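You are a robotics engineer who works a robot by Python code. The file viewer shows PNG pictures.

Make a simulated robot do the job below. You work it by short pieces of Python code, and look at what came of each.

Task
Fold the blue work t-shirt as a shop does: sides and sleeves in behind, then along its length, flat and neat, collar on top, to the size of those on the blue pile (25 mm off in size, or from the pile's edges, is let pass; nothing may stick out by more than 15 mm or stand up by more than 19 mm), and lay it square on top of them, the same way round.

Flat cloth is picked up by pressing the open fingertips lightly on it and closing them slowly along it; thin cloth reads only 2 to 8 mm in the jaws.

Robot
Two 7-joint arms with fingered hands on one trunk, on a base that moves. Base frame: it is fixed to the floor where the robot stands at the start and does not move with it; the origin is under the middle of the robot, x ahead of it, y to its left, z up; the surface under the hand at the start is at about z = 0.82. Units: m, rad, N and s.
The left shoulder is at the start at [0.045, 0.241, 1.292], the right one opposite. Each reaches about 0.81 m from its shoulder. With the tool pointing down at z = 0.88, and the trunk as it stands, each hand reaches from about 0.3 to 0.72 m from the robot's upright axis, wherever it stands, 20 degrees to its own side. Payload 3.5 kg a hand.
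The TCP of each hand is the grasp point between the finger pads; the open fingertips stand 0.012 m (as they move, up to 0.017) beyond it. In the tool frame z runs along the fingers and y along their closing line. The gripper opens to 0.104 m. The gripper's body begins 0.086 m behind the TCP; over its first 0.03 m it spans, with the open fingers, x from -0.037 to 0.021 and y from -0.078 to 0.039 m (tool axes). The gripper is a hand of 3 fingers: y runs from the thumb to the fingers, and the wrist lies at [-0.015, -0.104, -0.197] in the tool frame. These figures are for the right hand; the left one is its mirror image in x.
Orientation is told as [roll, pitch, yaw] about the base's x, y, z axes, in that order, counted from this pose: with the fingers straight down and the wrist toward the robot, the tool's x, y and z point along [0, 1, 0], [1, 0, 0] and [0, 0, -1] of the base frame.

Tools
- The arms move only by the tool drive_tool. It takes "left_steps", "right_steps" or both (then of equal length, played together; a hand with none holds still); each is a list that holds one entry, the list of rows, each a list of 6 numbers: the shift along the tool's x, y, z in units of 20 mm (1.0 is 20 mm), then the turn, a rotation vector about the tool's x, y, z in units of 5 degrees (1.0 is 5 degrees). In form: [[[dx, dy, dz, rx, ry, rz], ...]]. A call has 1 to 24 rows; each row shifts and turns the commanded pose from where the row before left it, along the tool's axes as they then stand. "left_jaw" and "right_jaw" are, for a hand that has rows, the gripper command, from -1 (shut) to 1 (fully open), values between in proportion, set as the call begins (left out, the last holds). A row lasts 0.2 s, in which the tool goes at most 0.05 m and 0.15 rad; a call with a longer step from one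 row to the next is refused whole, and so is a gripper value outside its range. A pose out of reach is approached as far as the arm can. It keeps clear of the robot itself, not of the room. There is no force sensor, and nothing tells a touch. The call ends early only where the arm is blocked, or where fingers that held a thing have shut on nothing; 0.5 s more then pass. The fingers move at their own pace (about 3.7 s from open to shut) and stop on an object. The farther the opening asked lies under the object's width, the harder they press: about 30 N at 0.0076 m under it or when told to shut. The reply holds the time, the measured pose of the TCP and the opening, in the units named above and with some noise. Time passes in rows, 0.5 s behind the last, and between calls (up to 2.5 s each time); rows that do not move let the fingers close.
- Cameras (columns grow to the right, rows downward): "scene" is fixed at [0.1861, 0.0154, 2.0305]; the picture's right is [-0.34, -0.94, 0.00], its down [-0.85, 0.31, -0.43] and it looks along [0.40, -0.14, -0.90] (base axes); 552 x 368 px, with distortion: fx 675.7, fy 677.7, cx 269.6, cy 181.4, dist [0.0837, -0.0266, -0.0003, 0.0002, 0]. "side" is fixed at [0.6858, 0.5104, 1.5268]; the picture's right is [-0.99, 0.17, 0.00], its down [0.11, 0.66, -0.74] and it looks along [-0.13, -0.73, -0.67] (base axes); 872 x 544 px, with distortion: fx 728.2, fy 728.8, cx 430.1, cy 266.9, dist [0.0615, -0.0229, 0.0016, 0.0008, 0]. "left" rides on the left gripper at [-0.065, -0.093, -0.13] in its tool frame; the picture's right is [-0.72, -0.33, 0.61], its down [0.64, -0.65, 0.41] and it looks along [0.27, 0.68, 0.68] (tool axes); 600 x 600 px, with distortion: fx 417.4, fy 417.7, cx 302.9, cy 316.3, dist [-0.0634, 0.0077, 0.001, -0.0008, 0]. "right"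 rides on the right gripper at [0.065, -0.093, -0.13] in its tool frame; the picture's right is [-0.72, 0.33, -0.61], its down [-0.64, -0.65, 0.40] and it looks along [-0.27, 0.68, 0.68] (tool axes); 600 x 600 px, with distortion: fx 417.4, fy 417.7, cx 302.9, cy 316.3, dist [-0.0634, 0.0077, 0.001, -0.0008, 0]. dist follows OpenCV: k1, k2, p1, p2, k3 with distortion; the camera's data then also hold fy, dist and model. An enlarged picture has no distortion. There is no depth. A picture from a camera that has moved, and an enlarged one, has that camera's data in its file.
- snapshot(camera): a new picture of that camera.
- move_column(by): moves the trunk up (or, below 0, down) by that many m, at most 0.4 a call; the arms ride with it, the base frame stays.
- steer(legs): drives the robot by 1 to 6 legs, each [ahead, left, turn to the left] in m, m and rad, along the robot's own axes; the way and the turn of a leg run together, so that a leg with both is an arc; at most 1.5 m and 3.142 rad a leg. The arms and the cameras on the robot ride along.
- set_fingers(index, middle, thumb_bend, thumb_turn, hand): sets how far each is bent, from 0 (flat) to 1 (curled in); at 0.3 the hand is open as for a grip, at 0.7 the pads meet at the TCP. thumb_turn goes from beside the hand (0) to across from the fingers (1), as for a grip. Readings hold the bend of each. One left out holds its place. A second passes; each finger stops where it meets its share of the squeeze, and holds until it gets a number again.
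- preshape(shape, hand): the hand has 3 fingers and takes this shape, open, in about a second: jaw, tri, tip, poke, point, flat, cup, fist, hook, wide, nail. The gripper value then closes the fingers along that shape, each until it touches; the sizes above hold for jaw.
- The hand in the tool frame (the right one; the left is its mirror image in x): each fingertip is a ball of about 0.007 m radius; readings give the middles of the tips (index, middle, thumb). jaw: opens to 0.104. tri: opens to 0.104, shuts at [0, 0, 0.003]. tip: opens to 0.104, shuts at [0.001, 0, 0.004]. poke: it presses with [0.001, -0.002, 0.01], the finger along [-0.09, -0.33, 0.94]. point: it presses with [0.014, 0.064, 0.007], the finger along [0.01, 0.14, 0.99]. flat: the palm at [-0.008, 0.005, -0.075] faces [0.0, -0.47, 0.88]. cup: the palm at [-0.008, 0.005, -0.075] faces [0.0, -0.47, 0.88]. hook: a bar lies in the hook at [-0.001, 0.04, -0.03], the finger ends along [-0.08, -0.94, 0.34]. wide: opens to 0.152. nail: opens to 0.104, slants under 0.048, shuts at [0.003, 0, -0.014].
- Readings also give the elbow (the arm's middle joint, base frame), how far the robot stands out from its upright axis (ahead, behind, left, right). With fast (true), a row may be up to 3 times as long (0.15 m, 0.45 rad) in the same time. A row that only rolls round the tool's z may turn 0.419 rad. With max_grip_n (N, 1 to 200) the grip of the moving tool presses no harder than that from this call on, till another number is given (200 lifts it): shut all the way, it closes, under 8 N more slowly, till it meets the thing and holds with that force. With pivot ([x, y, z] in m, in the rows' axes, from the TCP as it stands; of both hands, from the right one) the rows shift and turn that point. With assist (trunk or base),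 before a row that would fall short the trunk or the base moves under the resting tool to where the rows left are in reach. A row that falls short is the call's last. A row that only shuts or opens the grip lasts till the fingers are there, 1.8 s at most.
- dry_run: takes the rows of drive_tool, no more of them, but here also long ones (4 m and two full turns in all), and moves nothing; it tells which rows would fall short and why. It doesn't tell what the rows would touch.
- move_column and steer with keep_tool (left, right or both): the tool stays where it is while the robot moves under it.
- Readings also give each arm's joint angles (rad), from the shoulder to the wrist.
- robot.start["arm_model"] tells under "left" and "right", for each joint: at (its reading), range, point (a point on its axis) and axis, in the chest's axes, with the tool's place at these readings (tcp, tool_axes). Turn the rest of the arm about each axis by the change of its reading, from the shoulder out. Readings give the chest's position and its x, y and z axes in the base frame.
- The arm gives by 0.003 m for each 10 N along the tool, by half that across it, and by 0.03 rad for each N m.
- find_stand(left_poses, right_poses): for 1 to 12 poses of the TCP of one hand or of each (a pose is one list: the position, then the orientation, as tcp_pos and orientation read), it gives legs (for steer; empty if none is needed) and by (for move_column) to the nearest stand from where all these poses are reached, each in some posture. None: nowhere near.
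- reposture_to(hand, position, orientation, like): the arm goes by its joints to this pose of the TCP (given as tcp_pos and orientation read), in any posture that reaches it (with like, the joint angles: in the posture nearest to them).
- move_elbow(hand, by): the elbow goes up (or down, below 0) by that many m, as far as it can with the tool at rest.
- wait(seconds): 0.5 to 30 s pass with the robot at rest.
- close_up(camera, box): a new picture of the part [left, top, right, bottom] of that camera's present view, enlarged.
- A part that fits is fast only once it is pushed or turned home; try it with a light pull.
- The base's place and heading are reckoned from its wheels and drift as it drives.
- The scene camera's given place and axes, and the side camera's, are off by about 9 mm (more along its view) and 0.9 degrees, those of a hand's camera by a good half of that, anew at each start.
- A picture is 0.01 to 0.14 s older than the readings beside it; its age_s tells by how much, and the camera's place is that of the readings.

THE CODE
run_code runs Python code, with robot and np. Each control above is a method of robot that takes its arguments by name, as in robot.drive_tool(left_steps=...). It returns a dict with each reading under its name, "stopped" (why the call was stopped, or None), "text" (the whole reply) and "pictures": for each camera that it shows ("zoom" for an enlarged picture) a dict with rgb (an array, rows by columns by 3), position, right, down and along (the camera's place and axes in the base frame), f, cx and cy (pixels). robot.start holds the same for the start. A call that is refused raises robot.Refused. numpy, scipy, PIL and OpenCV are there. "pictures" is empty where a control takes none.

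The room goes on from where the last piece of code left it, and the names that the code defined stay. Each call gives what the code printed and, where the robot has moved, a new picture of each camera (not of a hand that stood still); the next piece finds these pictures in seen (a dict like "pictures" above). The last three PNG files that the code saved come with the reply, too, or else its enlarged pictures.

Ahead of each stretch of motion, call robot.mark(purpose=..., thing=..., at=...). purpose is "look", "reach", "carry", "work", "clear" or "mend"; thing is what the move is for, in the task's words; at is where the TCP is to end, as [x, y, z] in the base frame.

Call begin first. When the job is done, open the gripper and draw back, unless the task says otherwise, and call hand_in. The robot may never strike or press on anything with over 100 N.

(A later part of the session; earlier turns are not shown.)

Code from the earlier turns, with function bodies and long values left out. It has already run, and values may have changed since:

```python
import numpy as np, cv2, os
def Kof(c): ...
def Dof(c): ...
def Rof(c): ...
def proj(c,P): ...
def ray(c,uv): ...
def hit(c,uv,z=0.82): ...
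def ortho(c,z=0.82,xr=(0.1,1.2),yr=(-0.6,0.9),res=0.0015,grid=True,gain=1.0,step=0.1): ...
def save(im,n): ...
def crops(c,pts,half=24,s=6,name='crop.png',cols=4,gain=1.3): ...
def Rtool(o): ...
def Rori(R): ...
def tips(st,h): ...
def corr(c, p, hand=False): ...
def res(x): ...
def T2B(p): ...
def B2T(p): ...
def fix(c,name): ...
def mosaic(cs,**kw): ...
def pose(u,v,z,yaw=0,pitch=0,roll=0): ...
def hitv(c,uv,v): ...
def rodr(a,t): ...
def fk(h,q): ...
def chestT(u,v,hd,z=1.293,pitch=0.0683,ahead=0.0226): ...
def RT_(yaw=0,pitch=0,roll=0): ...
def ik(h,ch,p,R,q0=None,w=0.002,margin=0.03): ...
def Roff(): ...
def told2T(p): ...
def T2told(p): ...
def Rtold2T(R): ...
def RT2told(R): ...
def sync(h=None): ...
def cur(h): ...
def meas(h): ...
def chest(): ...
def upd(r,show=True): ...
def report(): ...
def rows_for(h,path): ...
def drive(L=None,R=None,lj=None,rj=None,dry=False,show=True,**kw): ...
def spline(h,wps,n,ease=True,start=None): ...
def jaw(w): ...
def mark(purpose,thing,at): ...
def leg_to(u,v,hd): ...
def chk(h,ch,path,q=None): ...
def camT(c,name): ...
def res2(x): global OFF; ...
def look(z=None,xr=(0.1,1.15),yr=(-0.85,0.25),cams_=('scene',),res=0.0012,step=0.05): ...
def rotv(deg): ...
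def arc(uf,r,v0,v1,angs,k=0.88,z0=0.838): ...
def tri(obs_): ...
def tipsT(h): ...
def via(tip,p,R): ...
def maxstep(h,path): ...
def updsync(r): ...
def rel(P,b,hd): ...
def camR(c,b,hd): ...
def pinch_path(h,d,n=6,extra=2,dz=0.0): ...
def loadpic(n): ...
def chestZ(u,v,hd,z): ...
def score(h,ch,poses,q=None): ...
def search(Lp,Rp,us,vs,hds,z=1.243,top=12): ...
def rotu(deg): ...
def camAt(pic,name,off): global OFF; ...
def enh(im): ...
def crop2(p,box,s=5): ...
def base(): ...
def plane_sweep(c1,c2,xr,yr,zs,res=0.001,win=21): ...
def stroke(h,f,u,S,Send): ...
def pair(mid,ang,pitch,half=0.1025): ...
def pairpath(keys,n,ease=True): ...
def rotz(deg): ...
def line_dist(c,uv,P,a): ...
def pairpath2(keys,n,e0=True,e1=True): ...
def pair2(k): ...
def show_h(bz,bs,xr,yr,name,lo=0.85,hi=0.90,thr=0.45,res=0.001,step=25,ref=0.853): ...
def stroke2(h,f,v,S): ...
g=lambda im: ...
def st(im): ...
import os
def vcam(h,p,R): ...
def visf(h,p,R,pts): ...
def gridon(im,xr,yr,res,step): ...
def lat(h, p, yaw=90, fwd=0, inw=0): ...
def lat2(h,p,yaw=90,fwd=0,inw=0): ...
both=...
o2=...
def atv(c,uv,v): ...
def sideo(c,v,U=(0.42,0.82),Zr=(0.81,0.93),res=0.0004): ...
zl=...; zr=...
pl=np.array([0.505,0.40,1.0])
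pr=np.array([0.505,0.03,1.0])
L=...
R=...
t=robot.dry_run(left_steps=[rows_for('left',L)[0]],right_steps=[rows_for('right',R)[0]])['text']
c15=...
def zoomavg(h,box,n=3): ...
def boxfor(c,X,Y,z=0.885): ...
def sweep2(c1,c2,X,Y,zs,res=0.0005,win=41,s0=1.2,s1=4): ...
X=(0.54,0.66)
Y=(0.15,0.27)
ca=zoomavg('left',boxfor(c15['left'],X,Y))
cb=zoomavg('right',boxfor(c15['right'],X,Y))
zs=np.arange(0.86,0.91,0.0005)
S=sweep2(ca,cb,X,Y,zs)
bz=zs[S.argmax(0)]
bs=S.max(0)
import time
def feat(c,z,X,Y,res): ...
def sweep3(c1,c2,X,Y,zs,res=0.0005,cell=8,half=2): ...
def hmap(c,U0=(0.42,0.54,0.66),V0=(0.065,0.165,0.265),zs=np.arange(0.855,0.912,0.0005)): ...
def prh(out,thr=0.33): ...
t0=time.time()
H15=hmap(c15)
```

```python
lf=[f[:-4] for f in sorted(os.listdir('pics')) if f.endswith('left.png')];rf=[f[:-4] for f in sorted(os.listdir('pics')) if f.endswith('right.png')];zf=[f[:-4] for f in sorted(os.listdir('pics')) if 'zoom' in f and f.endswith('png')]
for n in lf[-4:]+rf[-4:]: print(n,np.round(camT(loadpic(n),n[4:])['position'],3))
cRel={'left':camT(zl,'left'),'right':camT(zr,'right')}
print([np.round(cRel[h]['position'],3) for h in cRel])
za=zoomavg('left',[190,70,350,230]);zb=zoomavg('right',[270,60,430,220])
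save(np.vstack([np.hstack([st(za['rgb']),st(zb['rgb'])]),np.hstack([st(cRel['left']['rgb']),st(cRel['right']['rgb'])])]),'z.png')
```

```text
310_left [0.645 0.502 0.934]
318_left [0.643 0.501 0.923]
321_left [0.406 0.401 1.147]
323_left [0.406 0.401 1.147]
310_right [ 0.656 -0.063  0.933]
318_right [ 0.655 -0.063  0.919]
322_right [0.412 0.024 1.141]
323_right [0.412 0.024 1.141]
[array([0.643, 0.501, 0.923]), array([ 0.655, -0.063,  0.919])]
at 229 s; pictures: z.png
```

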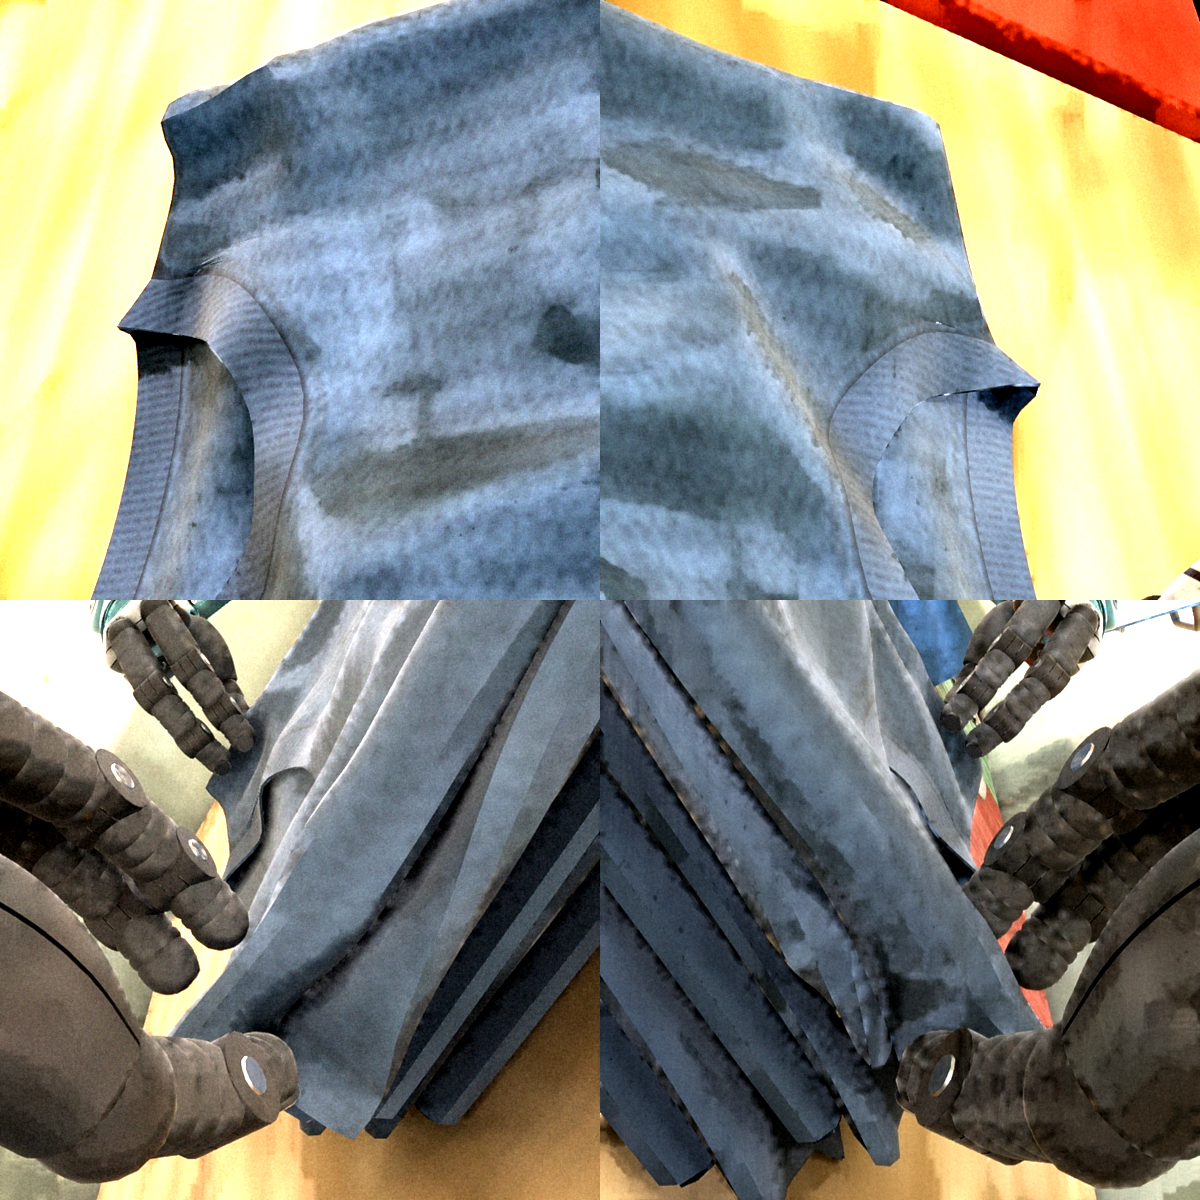

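```python
print('R collar tip',tri([(za,(118,328)),(cRel['left'],(223,280))]))
print('R shoulder',tri([(za,(161,123)),(cRel['left'],(205,190))]))
print('L collar tip',tri([(zb,(440,384)),(cRel['right'],(378,270))]))
print('L shoulder',tri([(zb,(338,124)),(cRel['right'],(383,180))]))
print('front neck',tri([(za,(254,470)),(zb,(274,510))]))
for z in (0.865,0.875,0.885): print(z,np.round(hit(za,(118,328),z),3),np.round(hit(zb,(440,384),z),3))
# outlines
def outline(c,z,X=(0.39,0.82),Y=(0.03,0.40),res=0.0005):
    o=ortho(c,z=z,xr=X,yr=Y,res=res,grid=False).astype(float); m=cv2.morphologyEx((o[:,:,2]>o[:,:,0]+2).astype(np.uint8),cv2.MORPH_OPEN,np.ones((5,5)))
    return m,X[1]-np.arange(m.shape[0])*res,Y[1]-np.arange(m.shape[1])*res
for h in ('left','right'):
    m,us,vs=outline(c15[h],0.868)
    print(h,'near',[(round(v,2),round(us[m[:,np.abs(vs-v).argmin()]>0].min(),3)) for v in np.arange(0.09,0.35,0.03)])
    print(h,'sides',[(round(u,2),round(vs[m[np.abs(us-u).argmin()]>0].min(),3),round(vs[m[np.abs(us-u).argmin()]>0].max(),3)) for u in np.arange(0.44,0.59,0.03)])
```

```text
R collar tip (array([0.7806, 0.1433, 0.8705]), [[3.8, 0.8], [-2.5, 0.6]])
R shoulder (array([0.7594, 0.0899, 0.8934]), [[-3.0, -0.7], [1.7, -0.4]])
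L collar tip (array([0.7758, 0.2734, 0.8782]), [[-12.2, 2.8], [8.4, 2.0]])
L shoulder (array([0.7576, 0.3584, 0.8884]), [[6.3, -1.6], [-3.6, -1.0]])
front neck (array([0.6892, 0.2143, 0.8835]), [[3.0, 0.9], [3.0, -0.9]])
0.865 [[0.79  0.137 0.865]] [[0.801 0.288 0.865]]
0.875 [[0.777 0.147 0.875]] [[0.787 0.279 0.875]]
0.885 [[0.763 0.156 0.885]] [[0.773 0.269 0.885]]
left near [(np.float64(0.09), np.float64(0.427)), (np.float64(0.12), np.float64(0.422)), (np.float64(0.15), np.float64(0.419)), (np.float64(0.18), np.float64(0.418)), (np.float64(0.21), np.float64(0.418)), (np.float64(0.24), np.float64(0.42)), (np.float64(0.27), np.float64(0.422)), (np.float64(0.3), np.float64(0.423)), (np.float64(0.33), np.float64(0.425))]
left sides [(np.float64(0.44), np.float64(0.065), np.float64(0.353)), (np.float64(0.47), np.float64(0.052), np.float64(0.355)), (np.float64(0.5), np.float64(0.056), np.float64(0.359)), (np.float64(0.53), np.float64(0.058), np.float64(0.36)), (np.float64(0.56), np.float64(0.059), np.float64(0.36))]
right near [(np.float64(0.09), np.float64(0.421)), (np.float64(0.12), np.float64(0.421)), (np.float64(0.15), np.float64(0.418)), (np.float64(0.18), np.float64(0.416)), (np.float64(0.21), np.float64(0.417)), (np.float64(0.24), np.float64(0.418)), (np.float64(0.27), np.float64(0.42)), (np.float64(0.3), np.float64(0.423)), (np.float64(0.33), np.float64(0.424))]
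right sides [(np.float64(0.44), np.float64(0.068), np.float64(0.361)), (np.float64(0.47), np.float64(0.067), np.float64(0.375)), (np.float64(0.5), np.float64(0.066), np.float64(0.378)), (np.float64(0.53), np.float64(0.066), np.float64(0.375)), (np.float64(0.56), np.float64(0.064), np.float64(0.376))]
at 229 s; pictures: none, as the robot has not moved
```

```python
def sil(c,v,U=(0.42,0.79),Zr=(0.85,0.93),res=0.0003):
    us=np.arange(U[0],U[1],0.02); zs=np.arange(Zr[1],Zr[0],-res); o=[]
    for u in us:
        uv=proj(c,np.c_[np.full(len(zs),u),np.full(len(zs),v),zs]).astype(np.float32)
        px=cv2.remap(cv2.GaussianBlur(np.ascontiguousarray(c['rgb']),(0,0),0.6),uv[:,0][None],uv[:,1][None],cv2.INTER_LINEAR)[0].astype(float)
        d=px[:,2]-px[:,0]; ok=d>-18; ok&=px.sum(1)>0
        o.append(round((zs[np.argmax(ok)]-0.853)*1000) if ok.any() and px[0].sum()>0 else None)
    return us,o
us,o=sil(c15['right'],0.347);print(np.round(us,2));print('left edge ',o)
us,o=sil(c15['left'],0.082);print('right edge',o)
c0=camT(loadpic('000_scene'),'scene')
print([n for n in lf[:12]])
T=[]
for n in lf[:8]:
    im=cv2.resize(g(loadpic(n)['rgb']),(300,300)); cv2.putText(im,n,(5,15),0,0.5,(255,0,0),1);T.append(im)
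save(np.vstack([np.hstack(T[i:i+4]) for i in range(0,8,4)]),'hist.png')
save(ortho(c0,z=0.823,xr=(0.35,1.08),yr=(-0.75,0.15),res=0.001,gain=1.6,step=0.05),'o1.png')
```

```text
[0.42 0.44 0.46 0.48 0.5  0.52 0.54 0.56 0.58 0.6  0.62 0.64 0.66 0.68
 0.7  0.72 0.74 0.76 0.78]
left edge  [None, None, None, None, None, None, None, 39, 40, 40, 41, 40, 40, 40, 42, 44, 44, 30, 13]
right edge [None, None, None, None, None, None, None, 35, 36, 36, 37, 38, 39, 40, 40, 40, 38, 38, 13]
['000_left', '001_left', '012_left', '031_left', '033_left', '037_left', '039_left', '041_left', '045_left', '048_left', '053_left', '060_left']
at 229 s; pictures: hist.png, o1.png
```

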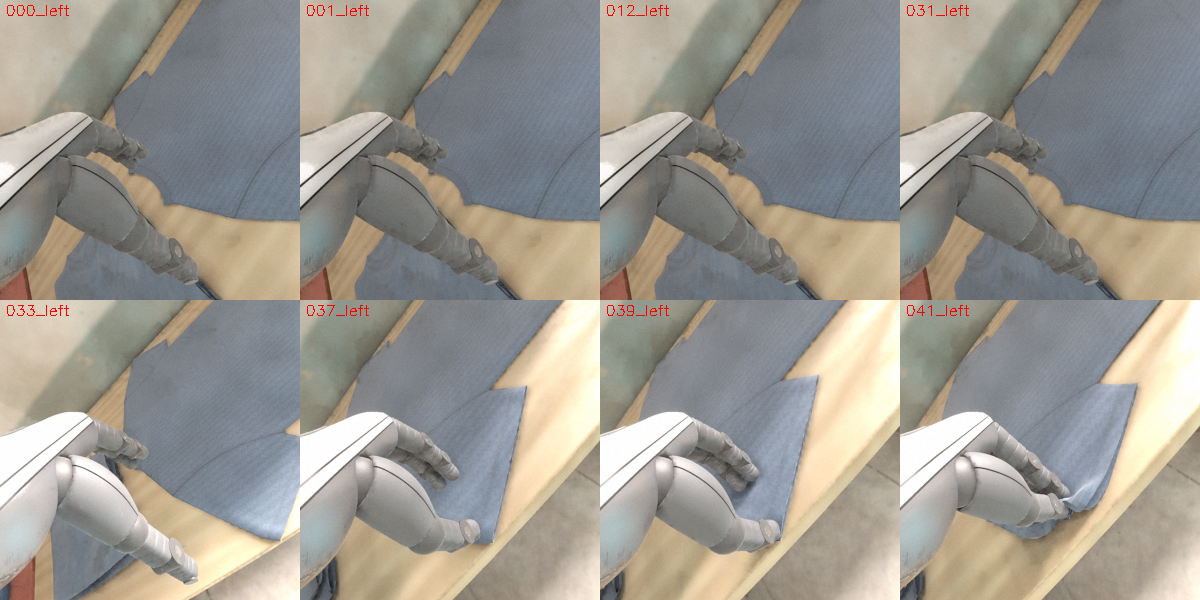

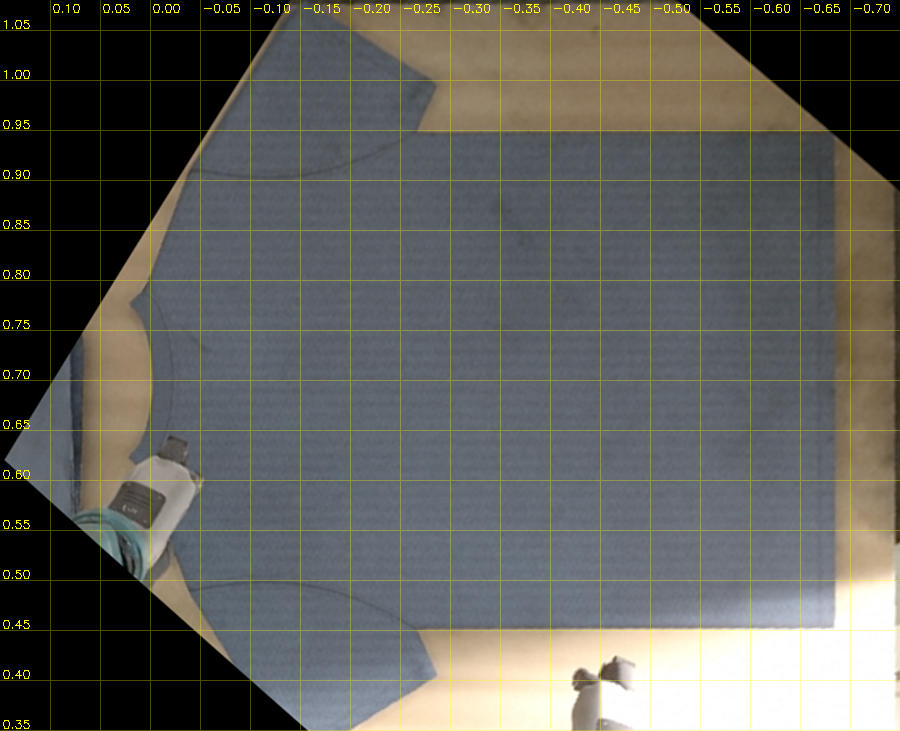

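```python
cl=camT(loadpic('318_left'),'left');cr=camT(loadpic('318_right'),'right')
save(np.vstack([sideo(cl,0.352,U=(0.54,0.80),res=0.00025),sideo(cr,0.078,U=(0.54,0.80),res=0.00025)]),'o1.png')
za=zoomavg('left',[320,240,590,510]);zb=zoomavg('right',[10,240,280,510])
save(np.hstack([st(za['rgb']),st(zb['rgb'])]),'z.png')
```

```text
at 229 s; pictures: o1.png, z.png
```

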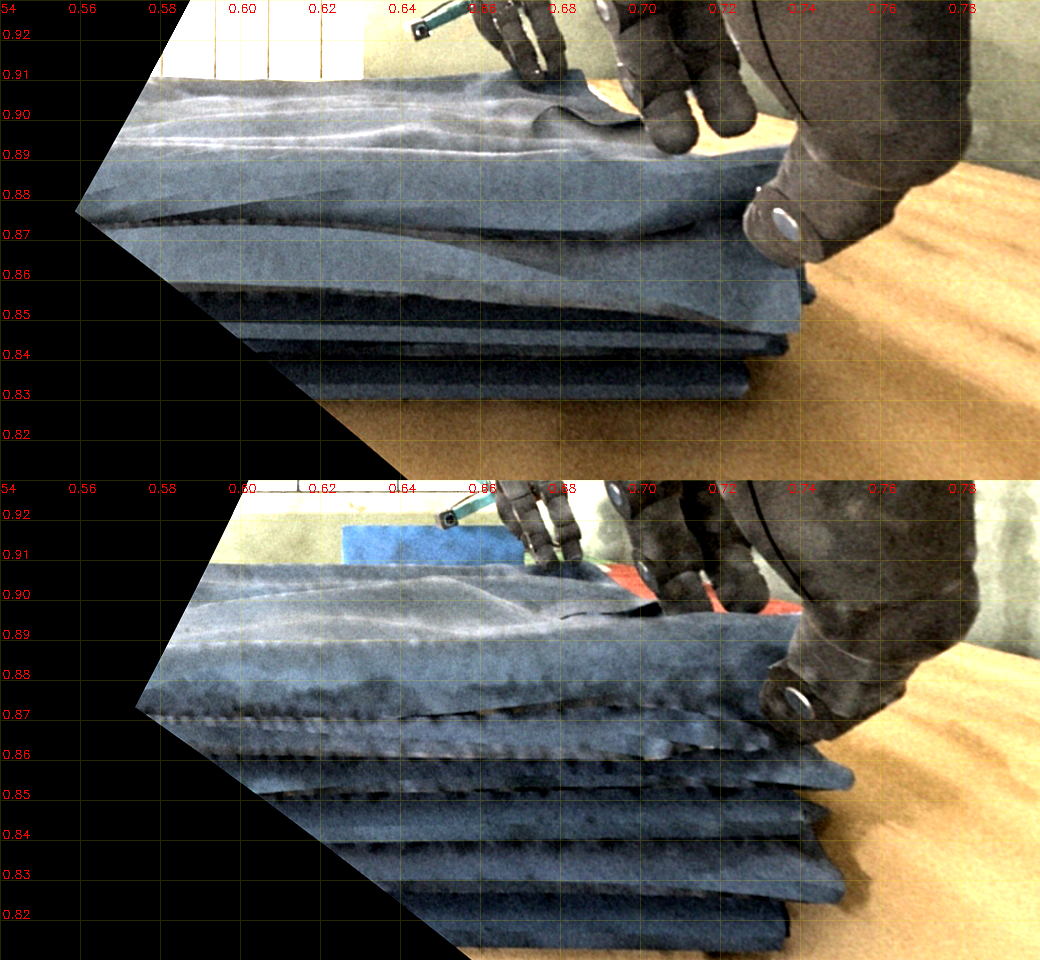

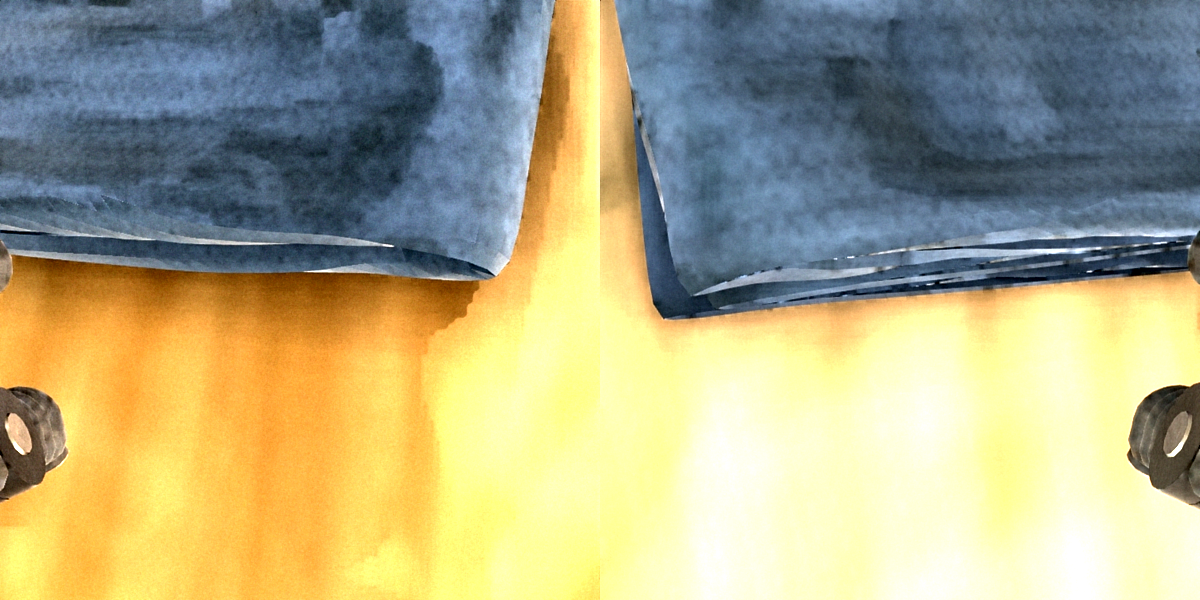

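```python
mark('mend','blue work t-shirt, fold end',[0.39,0.138,0.87])
r=robot.move_column(by=0.2,keep_tool='both'); updsync(r)
gl=lat2('left',[0.385,0.296,0.862],96,0,0);gr=lat2('right',[0.385,0.134,0.862],96,0,0)
L=spline('left',[lat2('left',[0.40,0.315,0.935],85,0,0),lat2('left',[0.385,0.298,0.895],94,0,0),gl],14)
R=spline('right',[lat2('right',[0.40,0.115,0.935],85,0,0),lat2('right',[0.385,0.132,0.895],94,0,0),gr],14)
t=robot.dry_run(left_steps=[rows_for('left',L)[0]],right_steps=[rows_for('right',R)[0]])['text'];print(t,maxstep('left',L))
if t.startswith('every'):
    drive(L,R,lj=jaw(0.06),rj=jaw(0.06))
    print(np.round(tipsT('left'),4),np.round(tipsT('right'),4))
    c16=both()
    o2(c16,z=0.868,X=(0.36,0.82))
```

```text
t 232.9 stopped None
left T [0.505  0.3996 0.9978] rpy [  0.   10.1 -44.9] meas-cmd mm [0. 0. 0.] w 0.0241 elbow [0.291 0.667 1.271] bend [0.62, 0.62, 0.6, 1.0]
    tips [[-0.0062, 0.0181, 0.0042], [0.0113, 0.0178, 0.0044], [0.0002, -0.0195, 0.0039]] q [0.841, 0.941, -1.283, 1.916, 0.953, -0.942, 0.215]
right T [0.505  0.0296 0.9978] rpy [ 0.2  9.8 45.4] meas-cmd mm [0. 0. 0.] w 0.0237 elbow [ 0.295 -0.249  1.25 ] bend [0.62, 0.62, 0.6, 1.0]
    tips [[0.0066, 0.0182, 0.0043], [-0.0111, 0.0173, 0.0036], [-0.0004, -0.0184, 0.0035]] q [0.789, 0.843, -1.211, 1.909, 0.895, -1.018, 0.232]
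base [0.109 0.2  ] -0.2 out [0.45, 0.24, 0.54, 0.52] chest [0.118 0.2   1.402] pitch 1.4
every row is in reach
left fingertips at the last pose, as now bent (base frame): [[0.244, 0.396, 0.859], [0.26, 0.4, 0.859], [0.239, 0.433, 0.86]]
right fingertips at the last pose, as now bent (base frame): [[0.291, 0.277, 0.859], [0.306, 0.285, 0.859], [0.313, 0.247, 0.86]] (np.float64(0.0213), np.float64(0.107))
t 236.1 stopped None
left T [0.3849 0.2958 0.863 ] rpy [  0.1  -0.1 -95.8] meas-cmd mm [-0.1 -0.2  1. ] w 0.0585 elbow [0.299 0.608 1.209] bend [0.47, 0.47, 0.49, 1.0]
    tips [[-0.0057, 0.0367, 0.0041], [0.0107, 0.0369, 0.0039], [0.0002, -0.0384, 0.0029]] q [0.717, 0.684, -1.606, 1.63, 1.351, -0.567, -0.908]
right T [0.3854 0.1337 0.8627] rpy [-0.2  0.  95.7] meas-cmd mm [ 0.4 -0.3  0.7] w 0.0588 elbow [ 0.297 -0.188  1.192] bend [0.47, 0.47, 0.48, 1.0]
    tips [[0.0062, 0.0364, 0.0038], [-0.0113, 0.037, 0.0032], [-0.0004, -0.0381, 0.003]] q [0.668, 0.599, -1.532, 1.604, 1.251, -0.63, -0.834]
base [0.109 0.2  ] -0.2 out [0.36, 0.24, 0.47, 0.45] chest [0.117 0.2   1.404] pitch 1.3
[[0.3756 0.2599 0.859 ]
 [0.3919 0.258  0.8592]
 [0.389  0.334  0.86  ]] [[0.3756 0.1693 0.8589]
 [0.393  0.1716 0.8595]
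 [0.3896 0.0958 0.8597]]
at 236 s; pictures: scene, right, left, side, b.png, o1.png
```

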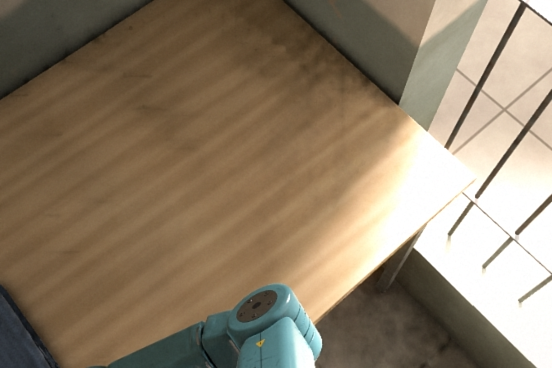

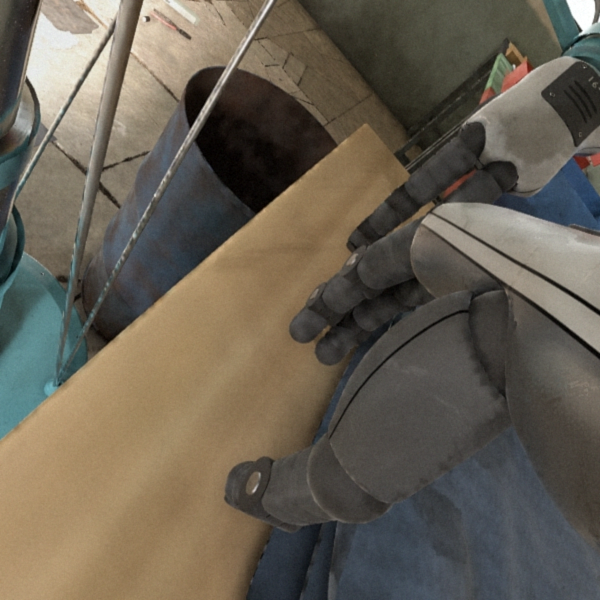

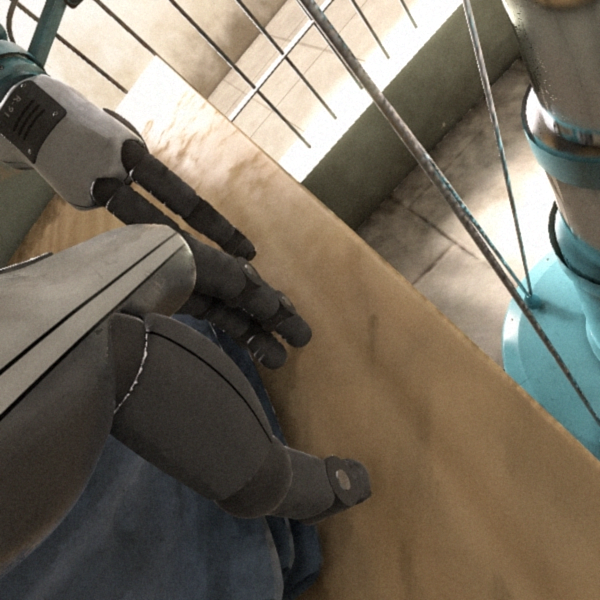

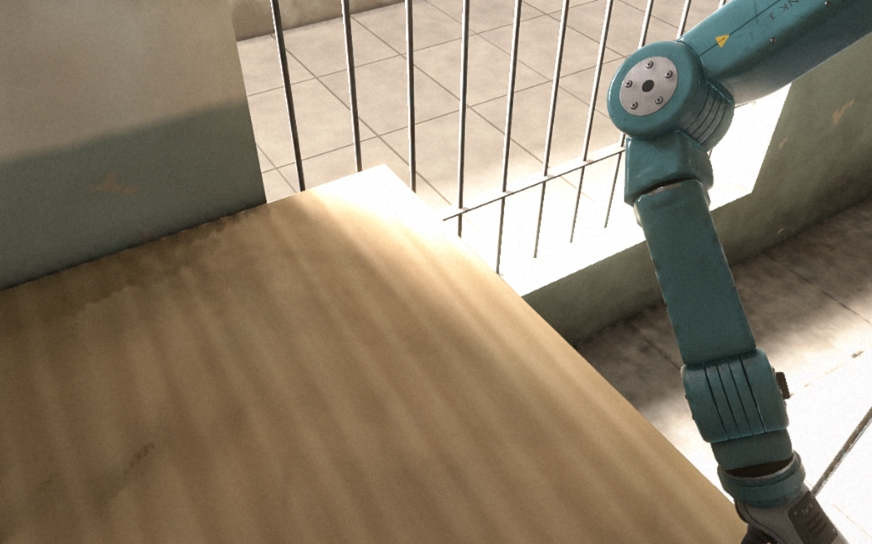

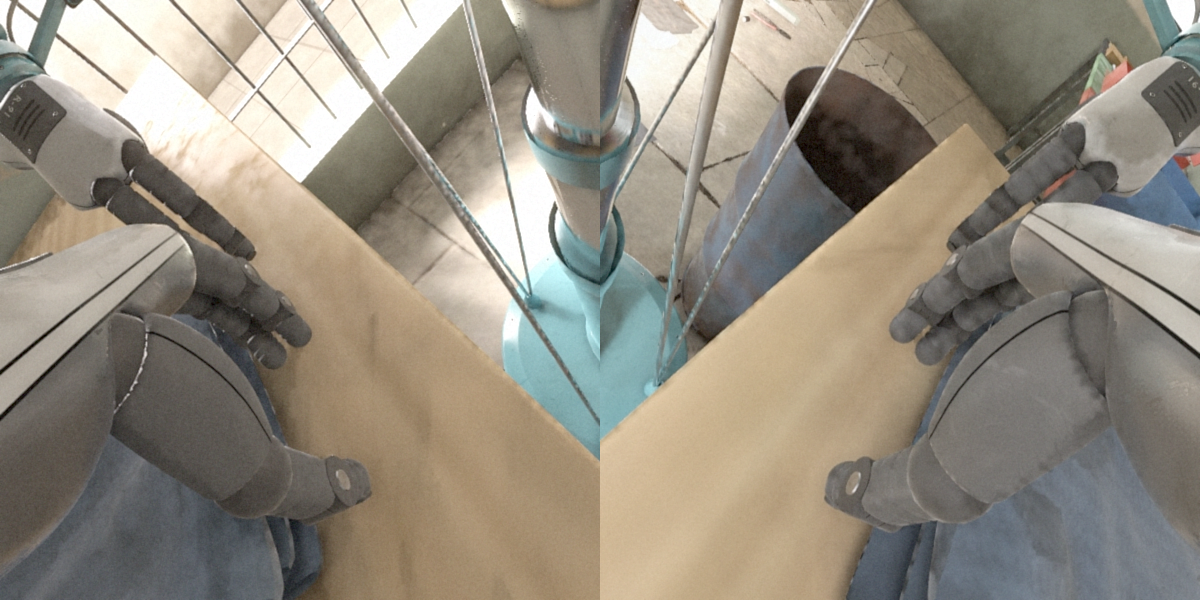

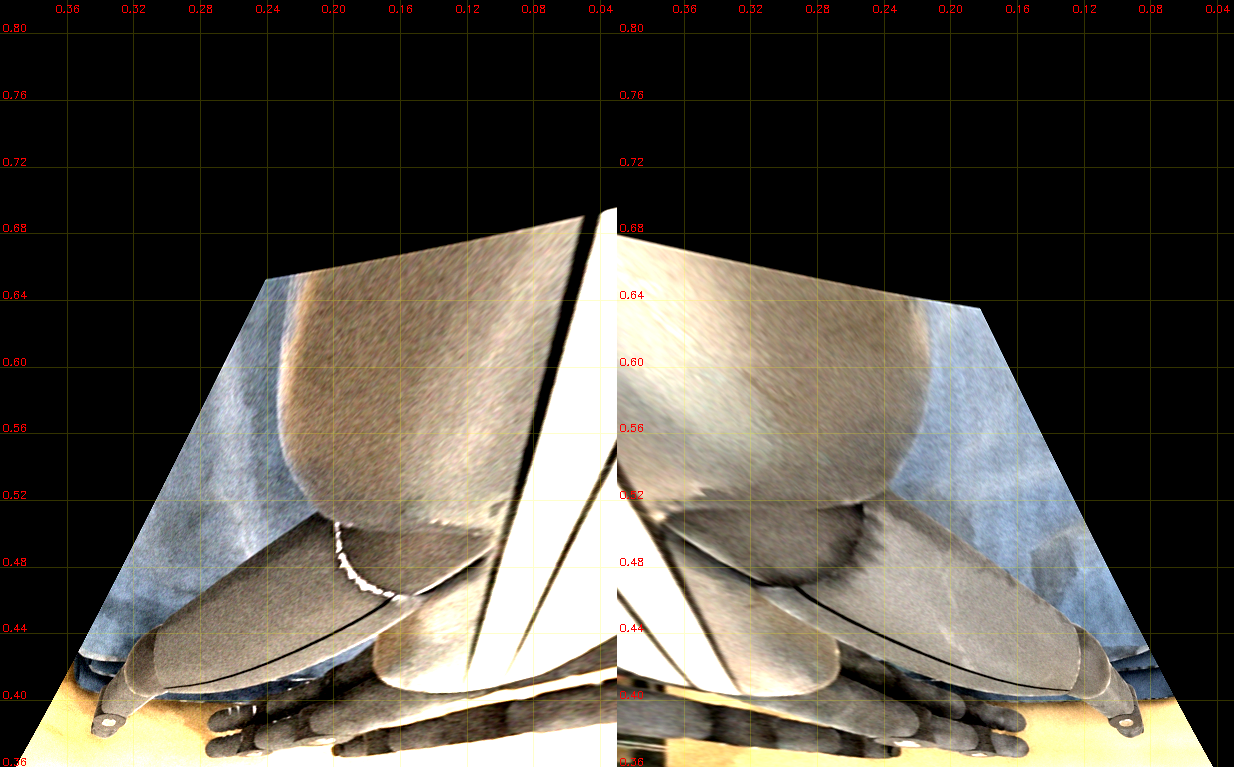

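```python
U,V=np.meshgrid(np.linspace(0.41,0.79,11),np.linspace(0.065,0.365,9),indexing='ij'); pts=np.c_[U.ravel(),V.ravel(),np.full(U.size,0.875)]
res_=[]
for u in (0.34,0.36,0.38):
  for v in (0.32,0.35,0.38,0.41):
    for z in (0.94,0.97,1.0):
      for yaw in range(-40,1,10):
        for pitch in (-8,0,8):
            res_.append((visf('left',[u,v,z],rotz(yaw)@rotv(pitch)@RT_(0),pts).mean(),u,v,z,yaw,pitch))
res_=np.array(res_);print(np.round(res_[np.argsort(-res_[:,0])[:8]],2))
def both_(u,z,n,via_=()):
    return [spline(h,[lat2(h,[a,v,b],96,0,0) for a,b in list(via_)+[(u,z)]],n) for h,v in (('left',0.296),('right',0.134))]
L,R=both_(0.423,0.867,9,[(0.398,0.858),(0.411,0.860)])
L+=[L[-1]];R+=[R[-1]]
mark('mend','blue work t-shirt, fold end',R[-1][0])
drive(L,R,show=False); print(np.round(tipsT('left'),4),np.round(tipsT('right'),4))
```

```text
[[  0.99   0.34   0.41   1.   -20.     0.  ]
 [  0.98   0.36   0.41   1.   -20.     0.  ]
 [  0.96   0.34   0.38   1.   -10.     0.  ]
 [  0.96   0.38   0.41   1.   -20.     0.  ]
 [  0.96   0.34   0.41   0.97 -20.    -8.  ]
 [  0.96   0.34   0.41   0.94 -20.    -8.  ]
 [  0.96   0.34   0.41   0.97 -20.     0.  ]
 [  0.95   0.34   0.38   0.97 -10.    -8.  ]]
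[[0.4142 0.2598 0.8644]
 [0.4305 0.2579 0.8646]
 [0.4276 0.3339 0.8654]] [[0.4134 0.1698 0.8642]
 [0.4308 0.1722 0.8648]
 [0.4279 0.0964 0.865 ]]
at 238 s; pictures: scene, right, left, side
```

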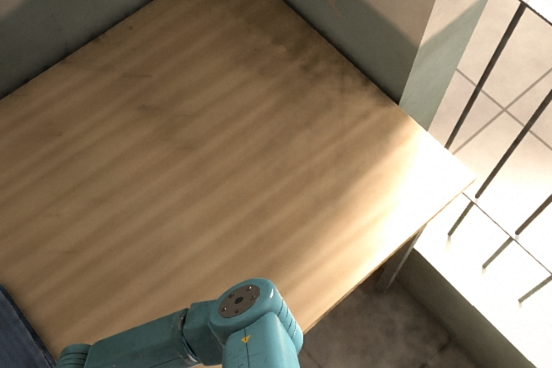

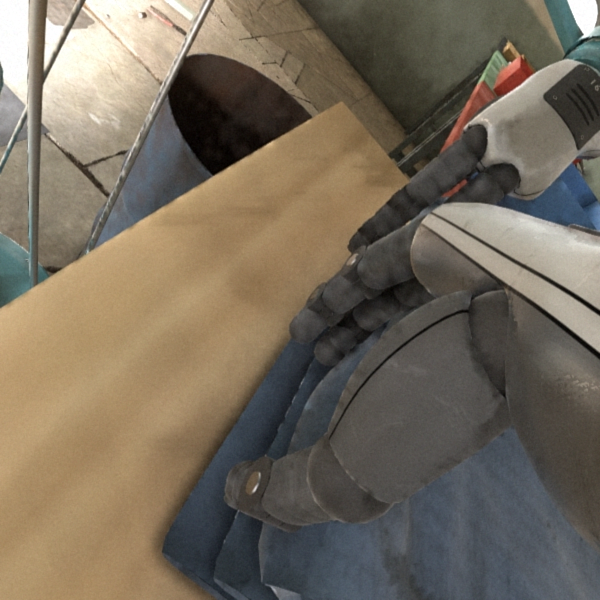

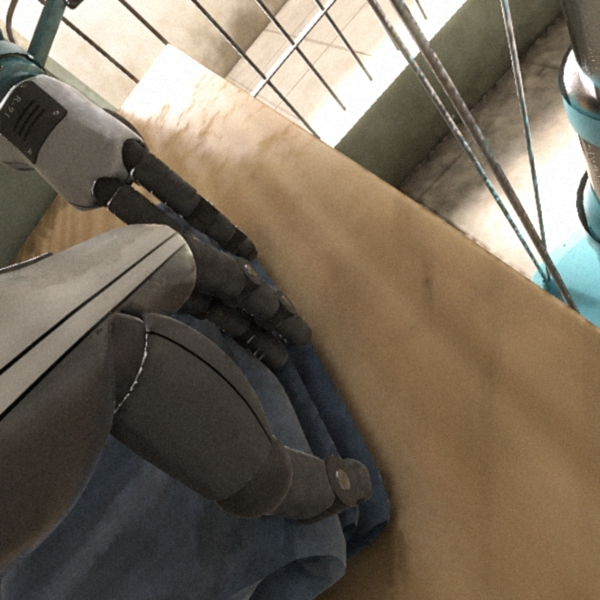

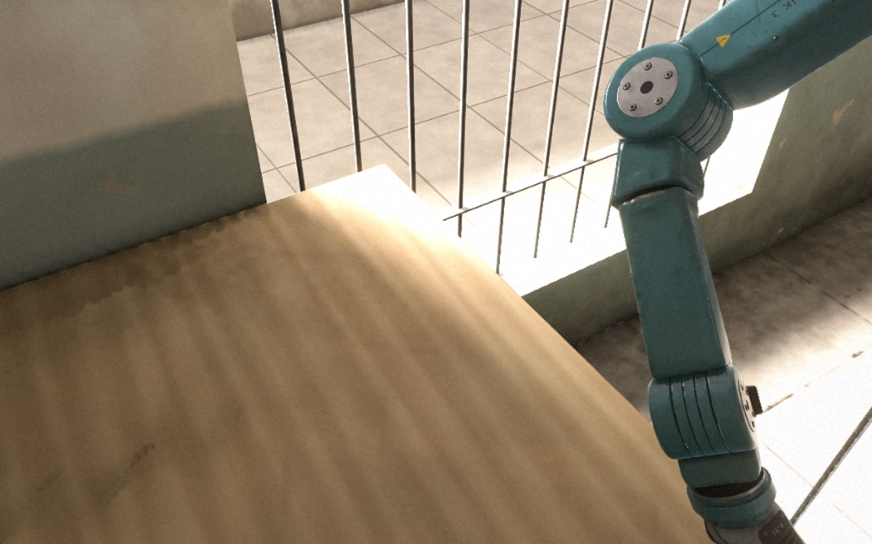

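```python
pl=np.array([0.36,0.41,1.0]);pr=np.array([0.36,0.02,1.0])
L=spline('left',[lat2('left',[0.402,0.297,0.868],96),lat2('left',[0.388,0.312,0.905],88),(pl,rotz(-20)@RT_(0))],16)
R=spline('right',[lat2('right',[0.402,0.133,0.868],96),lat2('right',[0.388,0.118,0.905],88),(pr,rotz(20)@RT_(0))],16)
t=robot.dry_run(left_steps=[rows_for('left',L)[0]],right_steps=[rows_for('right',R)[0]])['text'];print(t,maxstep('left',L))
if t.startswith('every') and maxstep('left',L)[1]<0.149:
    mark('clear','blue work t-shirt',pl)
    drive(L,R)
    c17=both()
    o2(c17,z=0.872,X=(0.38,0.82))
```

```text
every row is in reach
left fingertips at the last pose, as now bent (base frame): [[0.216, 0.506, 0.997], [0.216, 0.523, 0.997], [0.141, 0.51, 0.998]]
right fingertips at the last pose, as now bent (base frame): [[0.346, 0.178, 0.997], [0.358, 0.165, 0.997], [0.294, 0.124, 0.998]] (np.float64(0.0201), np.float64(0.137))
t 242.2 stopped None
left T [0.3605 0.4106 1.0013] rpy [  0.1  -0.1 -20. ] meas-cmd mm [0.5 0.6 1.3] w 0.0585 elbow [0.158 0.71  1.265] bend [0.47, 0.47, 0.49, 1.0]
    tips [[-0.0057, 0.0367, 0.0041], [0.0107, 0.0369, 0.0039], [0.0002, -0.0384, 0.0029]] q [0.038, 1.175, -0.97, 2.485, 0.005, -1.04, 1.065]
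right T [0.3603 0.0197 1.001 ] rpy [ 0.1 -0.2 20. ] meas-cmd mm [ 0.3 -0.3  1. ] w 0.0588 elbow [ 0.153 -0.285  1.225] bend [0.47, 0.47, 0.48, 1.0]
    tips [[0.0062, 0.0364, 0.0038], [-0.0113, 0.037, 0.0032], [-0.0004, -0.0381, 0.003]] q [0.026, 1.018, -0.948, 2.482, 0.005, -1.154, 0.965]
base [0.109 0.2  ] -0.2 out [0.32, 0.24, 0.58, 0.56] chest [0.118 0.2   1.403] pitch 1.3
at 242 s; pictures: scene, right, left, side, b.png, o1.png
```

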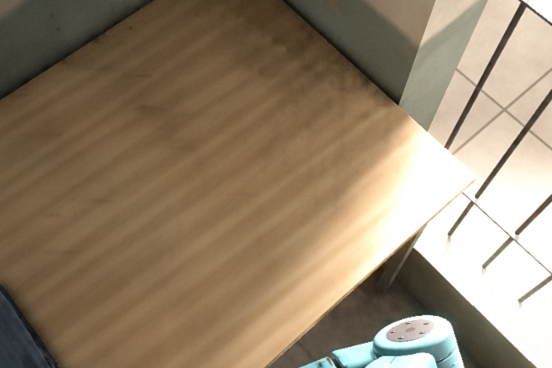

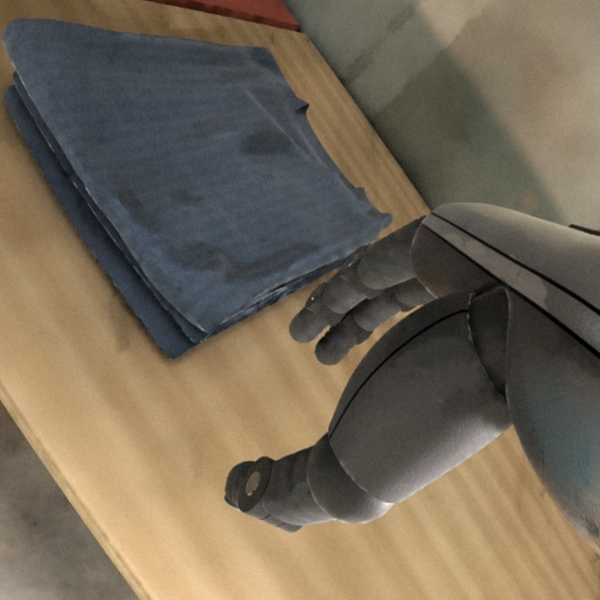

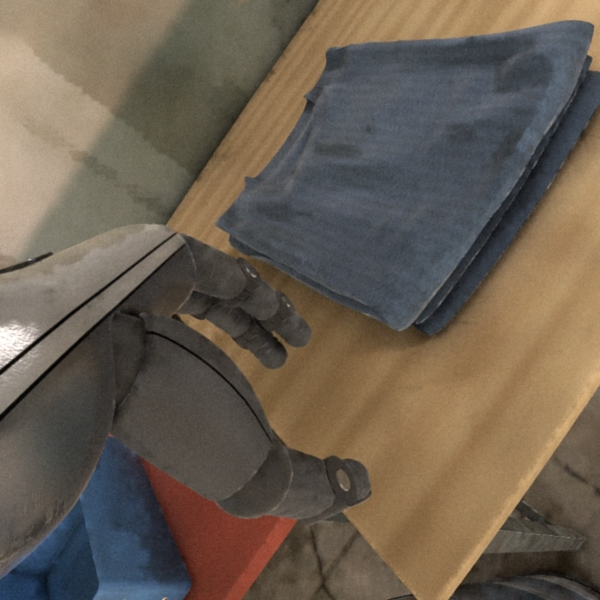

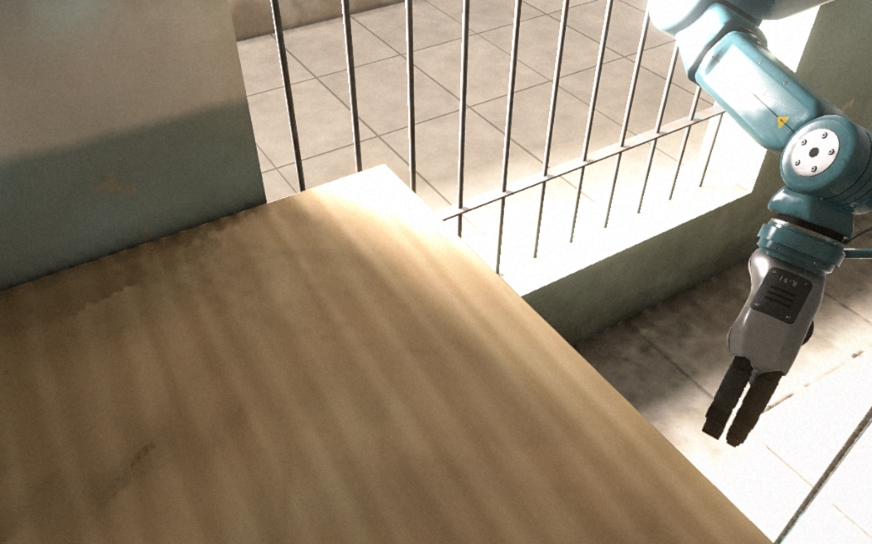

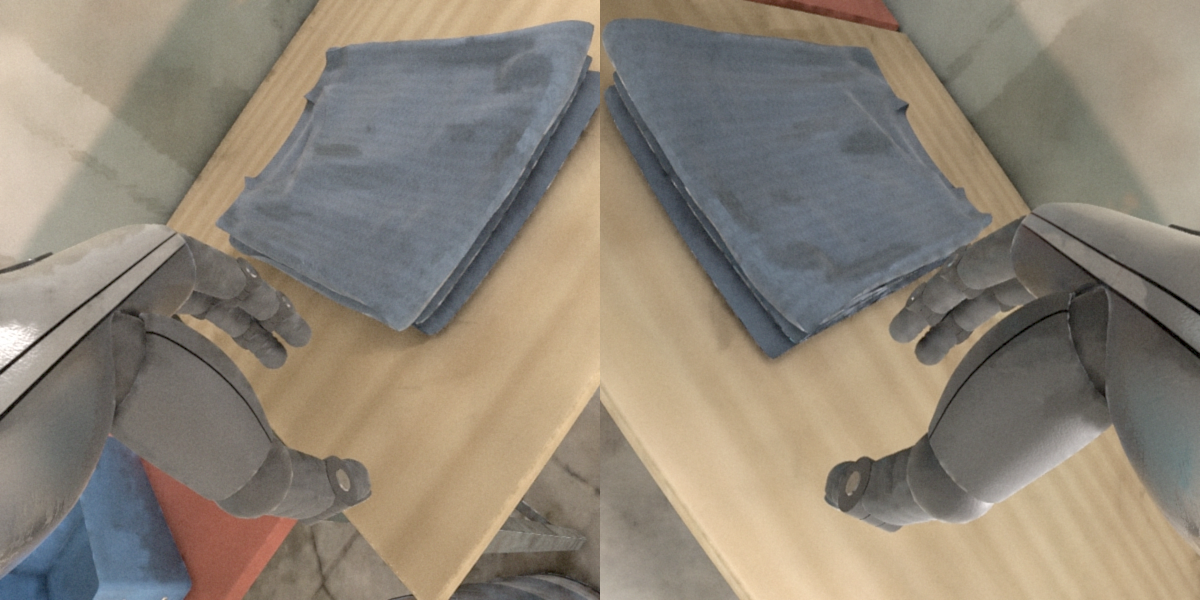

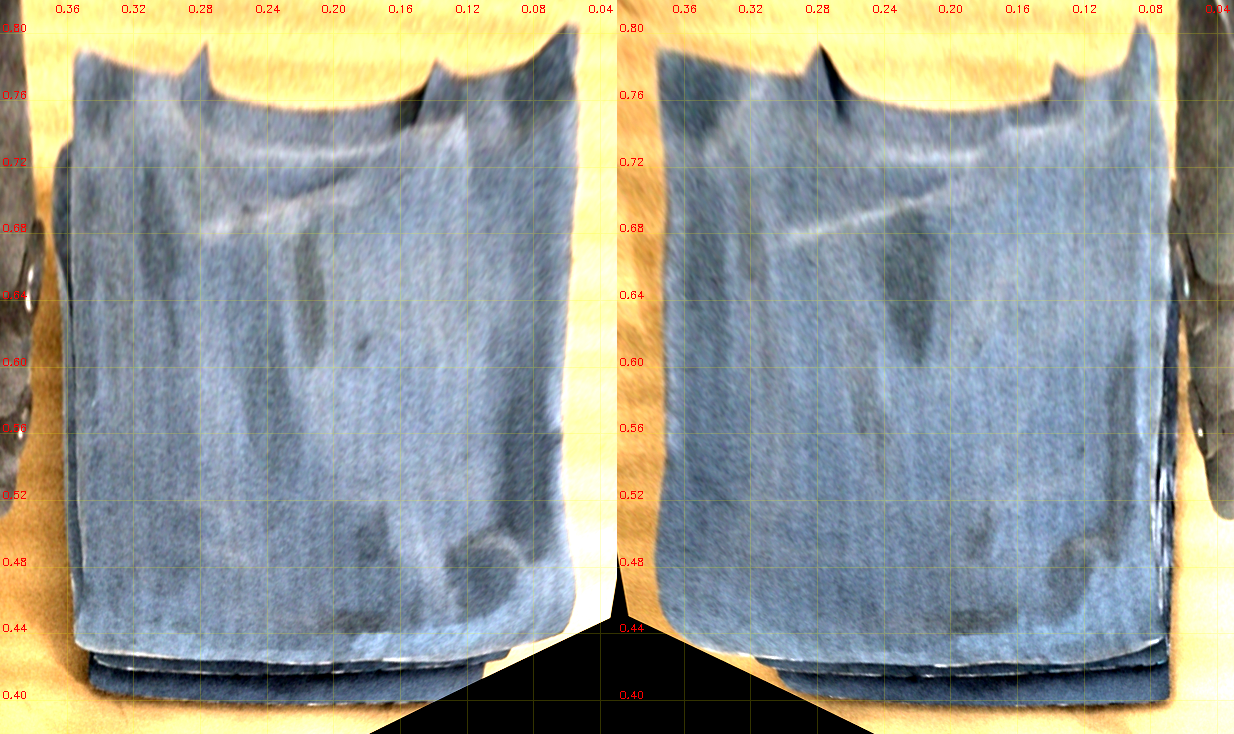

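```python
print([np.round(c17[h]['position'],3) for h in c17])
fa=zoomavg('left',[180,35,400,255]);fb=zoomavg('right',[200,30,420,250])
na=zoomavg('left',[280,15,600,335]);nb=zoomavg('right',[0,15,340,355])
save(np.hstack([st(fa['rgb']),st(fb['rgb'])]),'z.png');save(np.hstack([st(na['rgb']),st(nb['rgb'])]),'z2.png')
X=(0.39,0.50);Y=(0.04,0.39)
save(np.vstack([gridon(st(ortho(c,z=0.862,xr=X,yr=Y,res=0.0003,grid=False)),X,Y,0.0003,0.01) for c in (na,nb)]),'o1.png')
```

```text
[array([0.248, 0.38 , 1.136]), array([0.253, 0.046, 1.13 ])]
at 242 s; pictures: z.png, z2.png, o1.png
```

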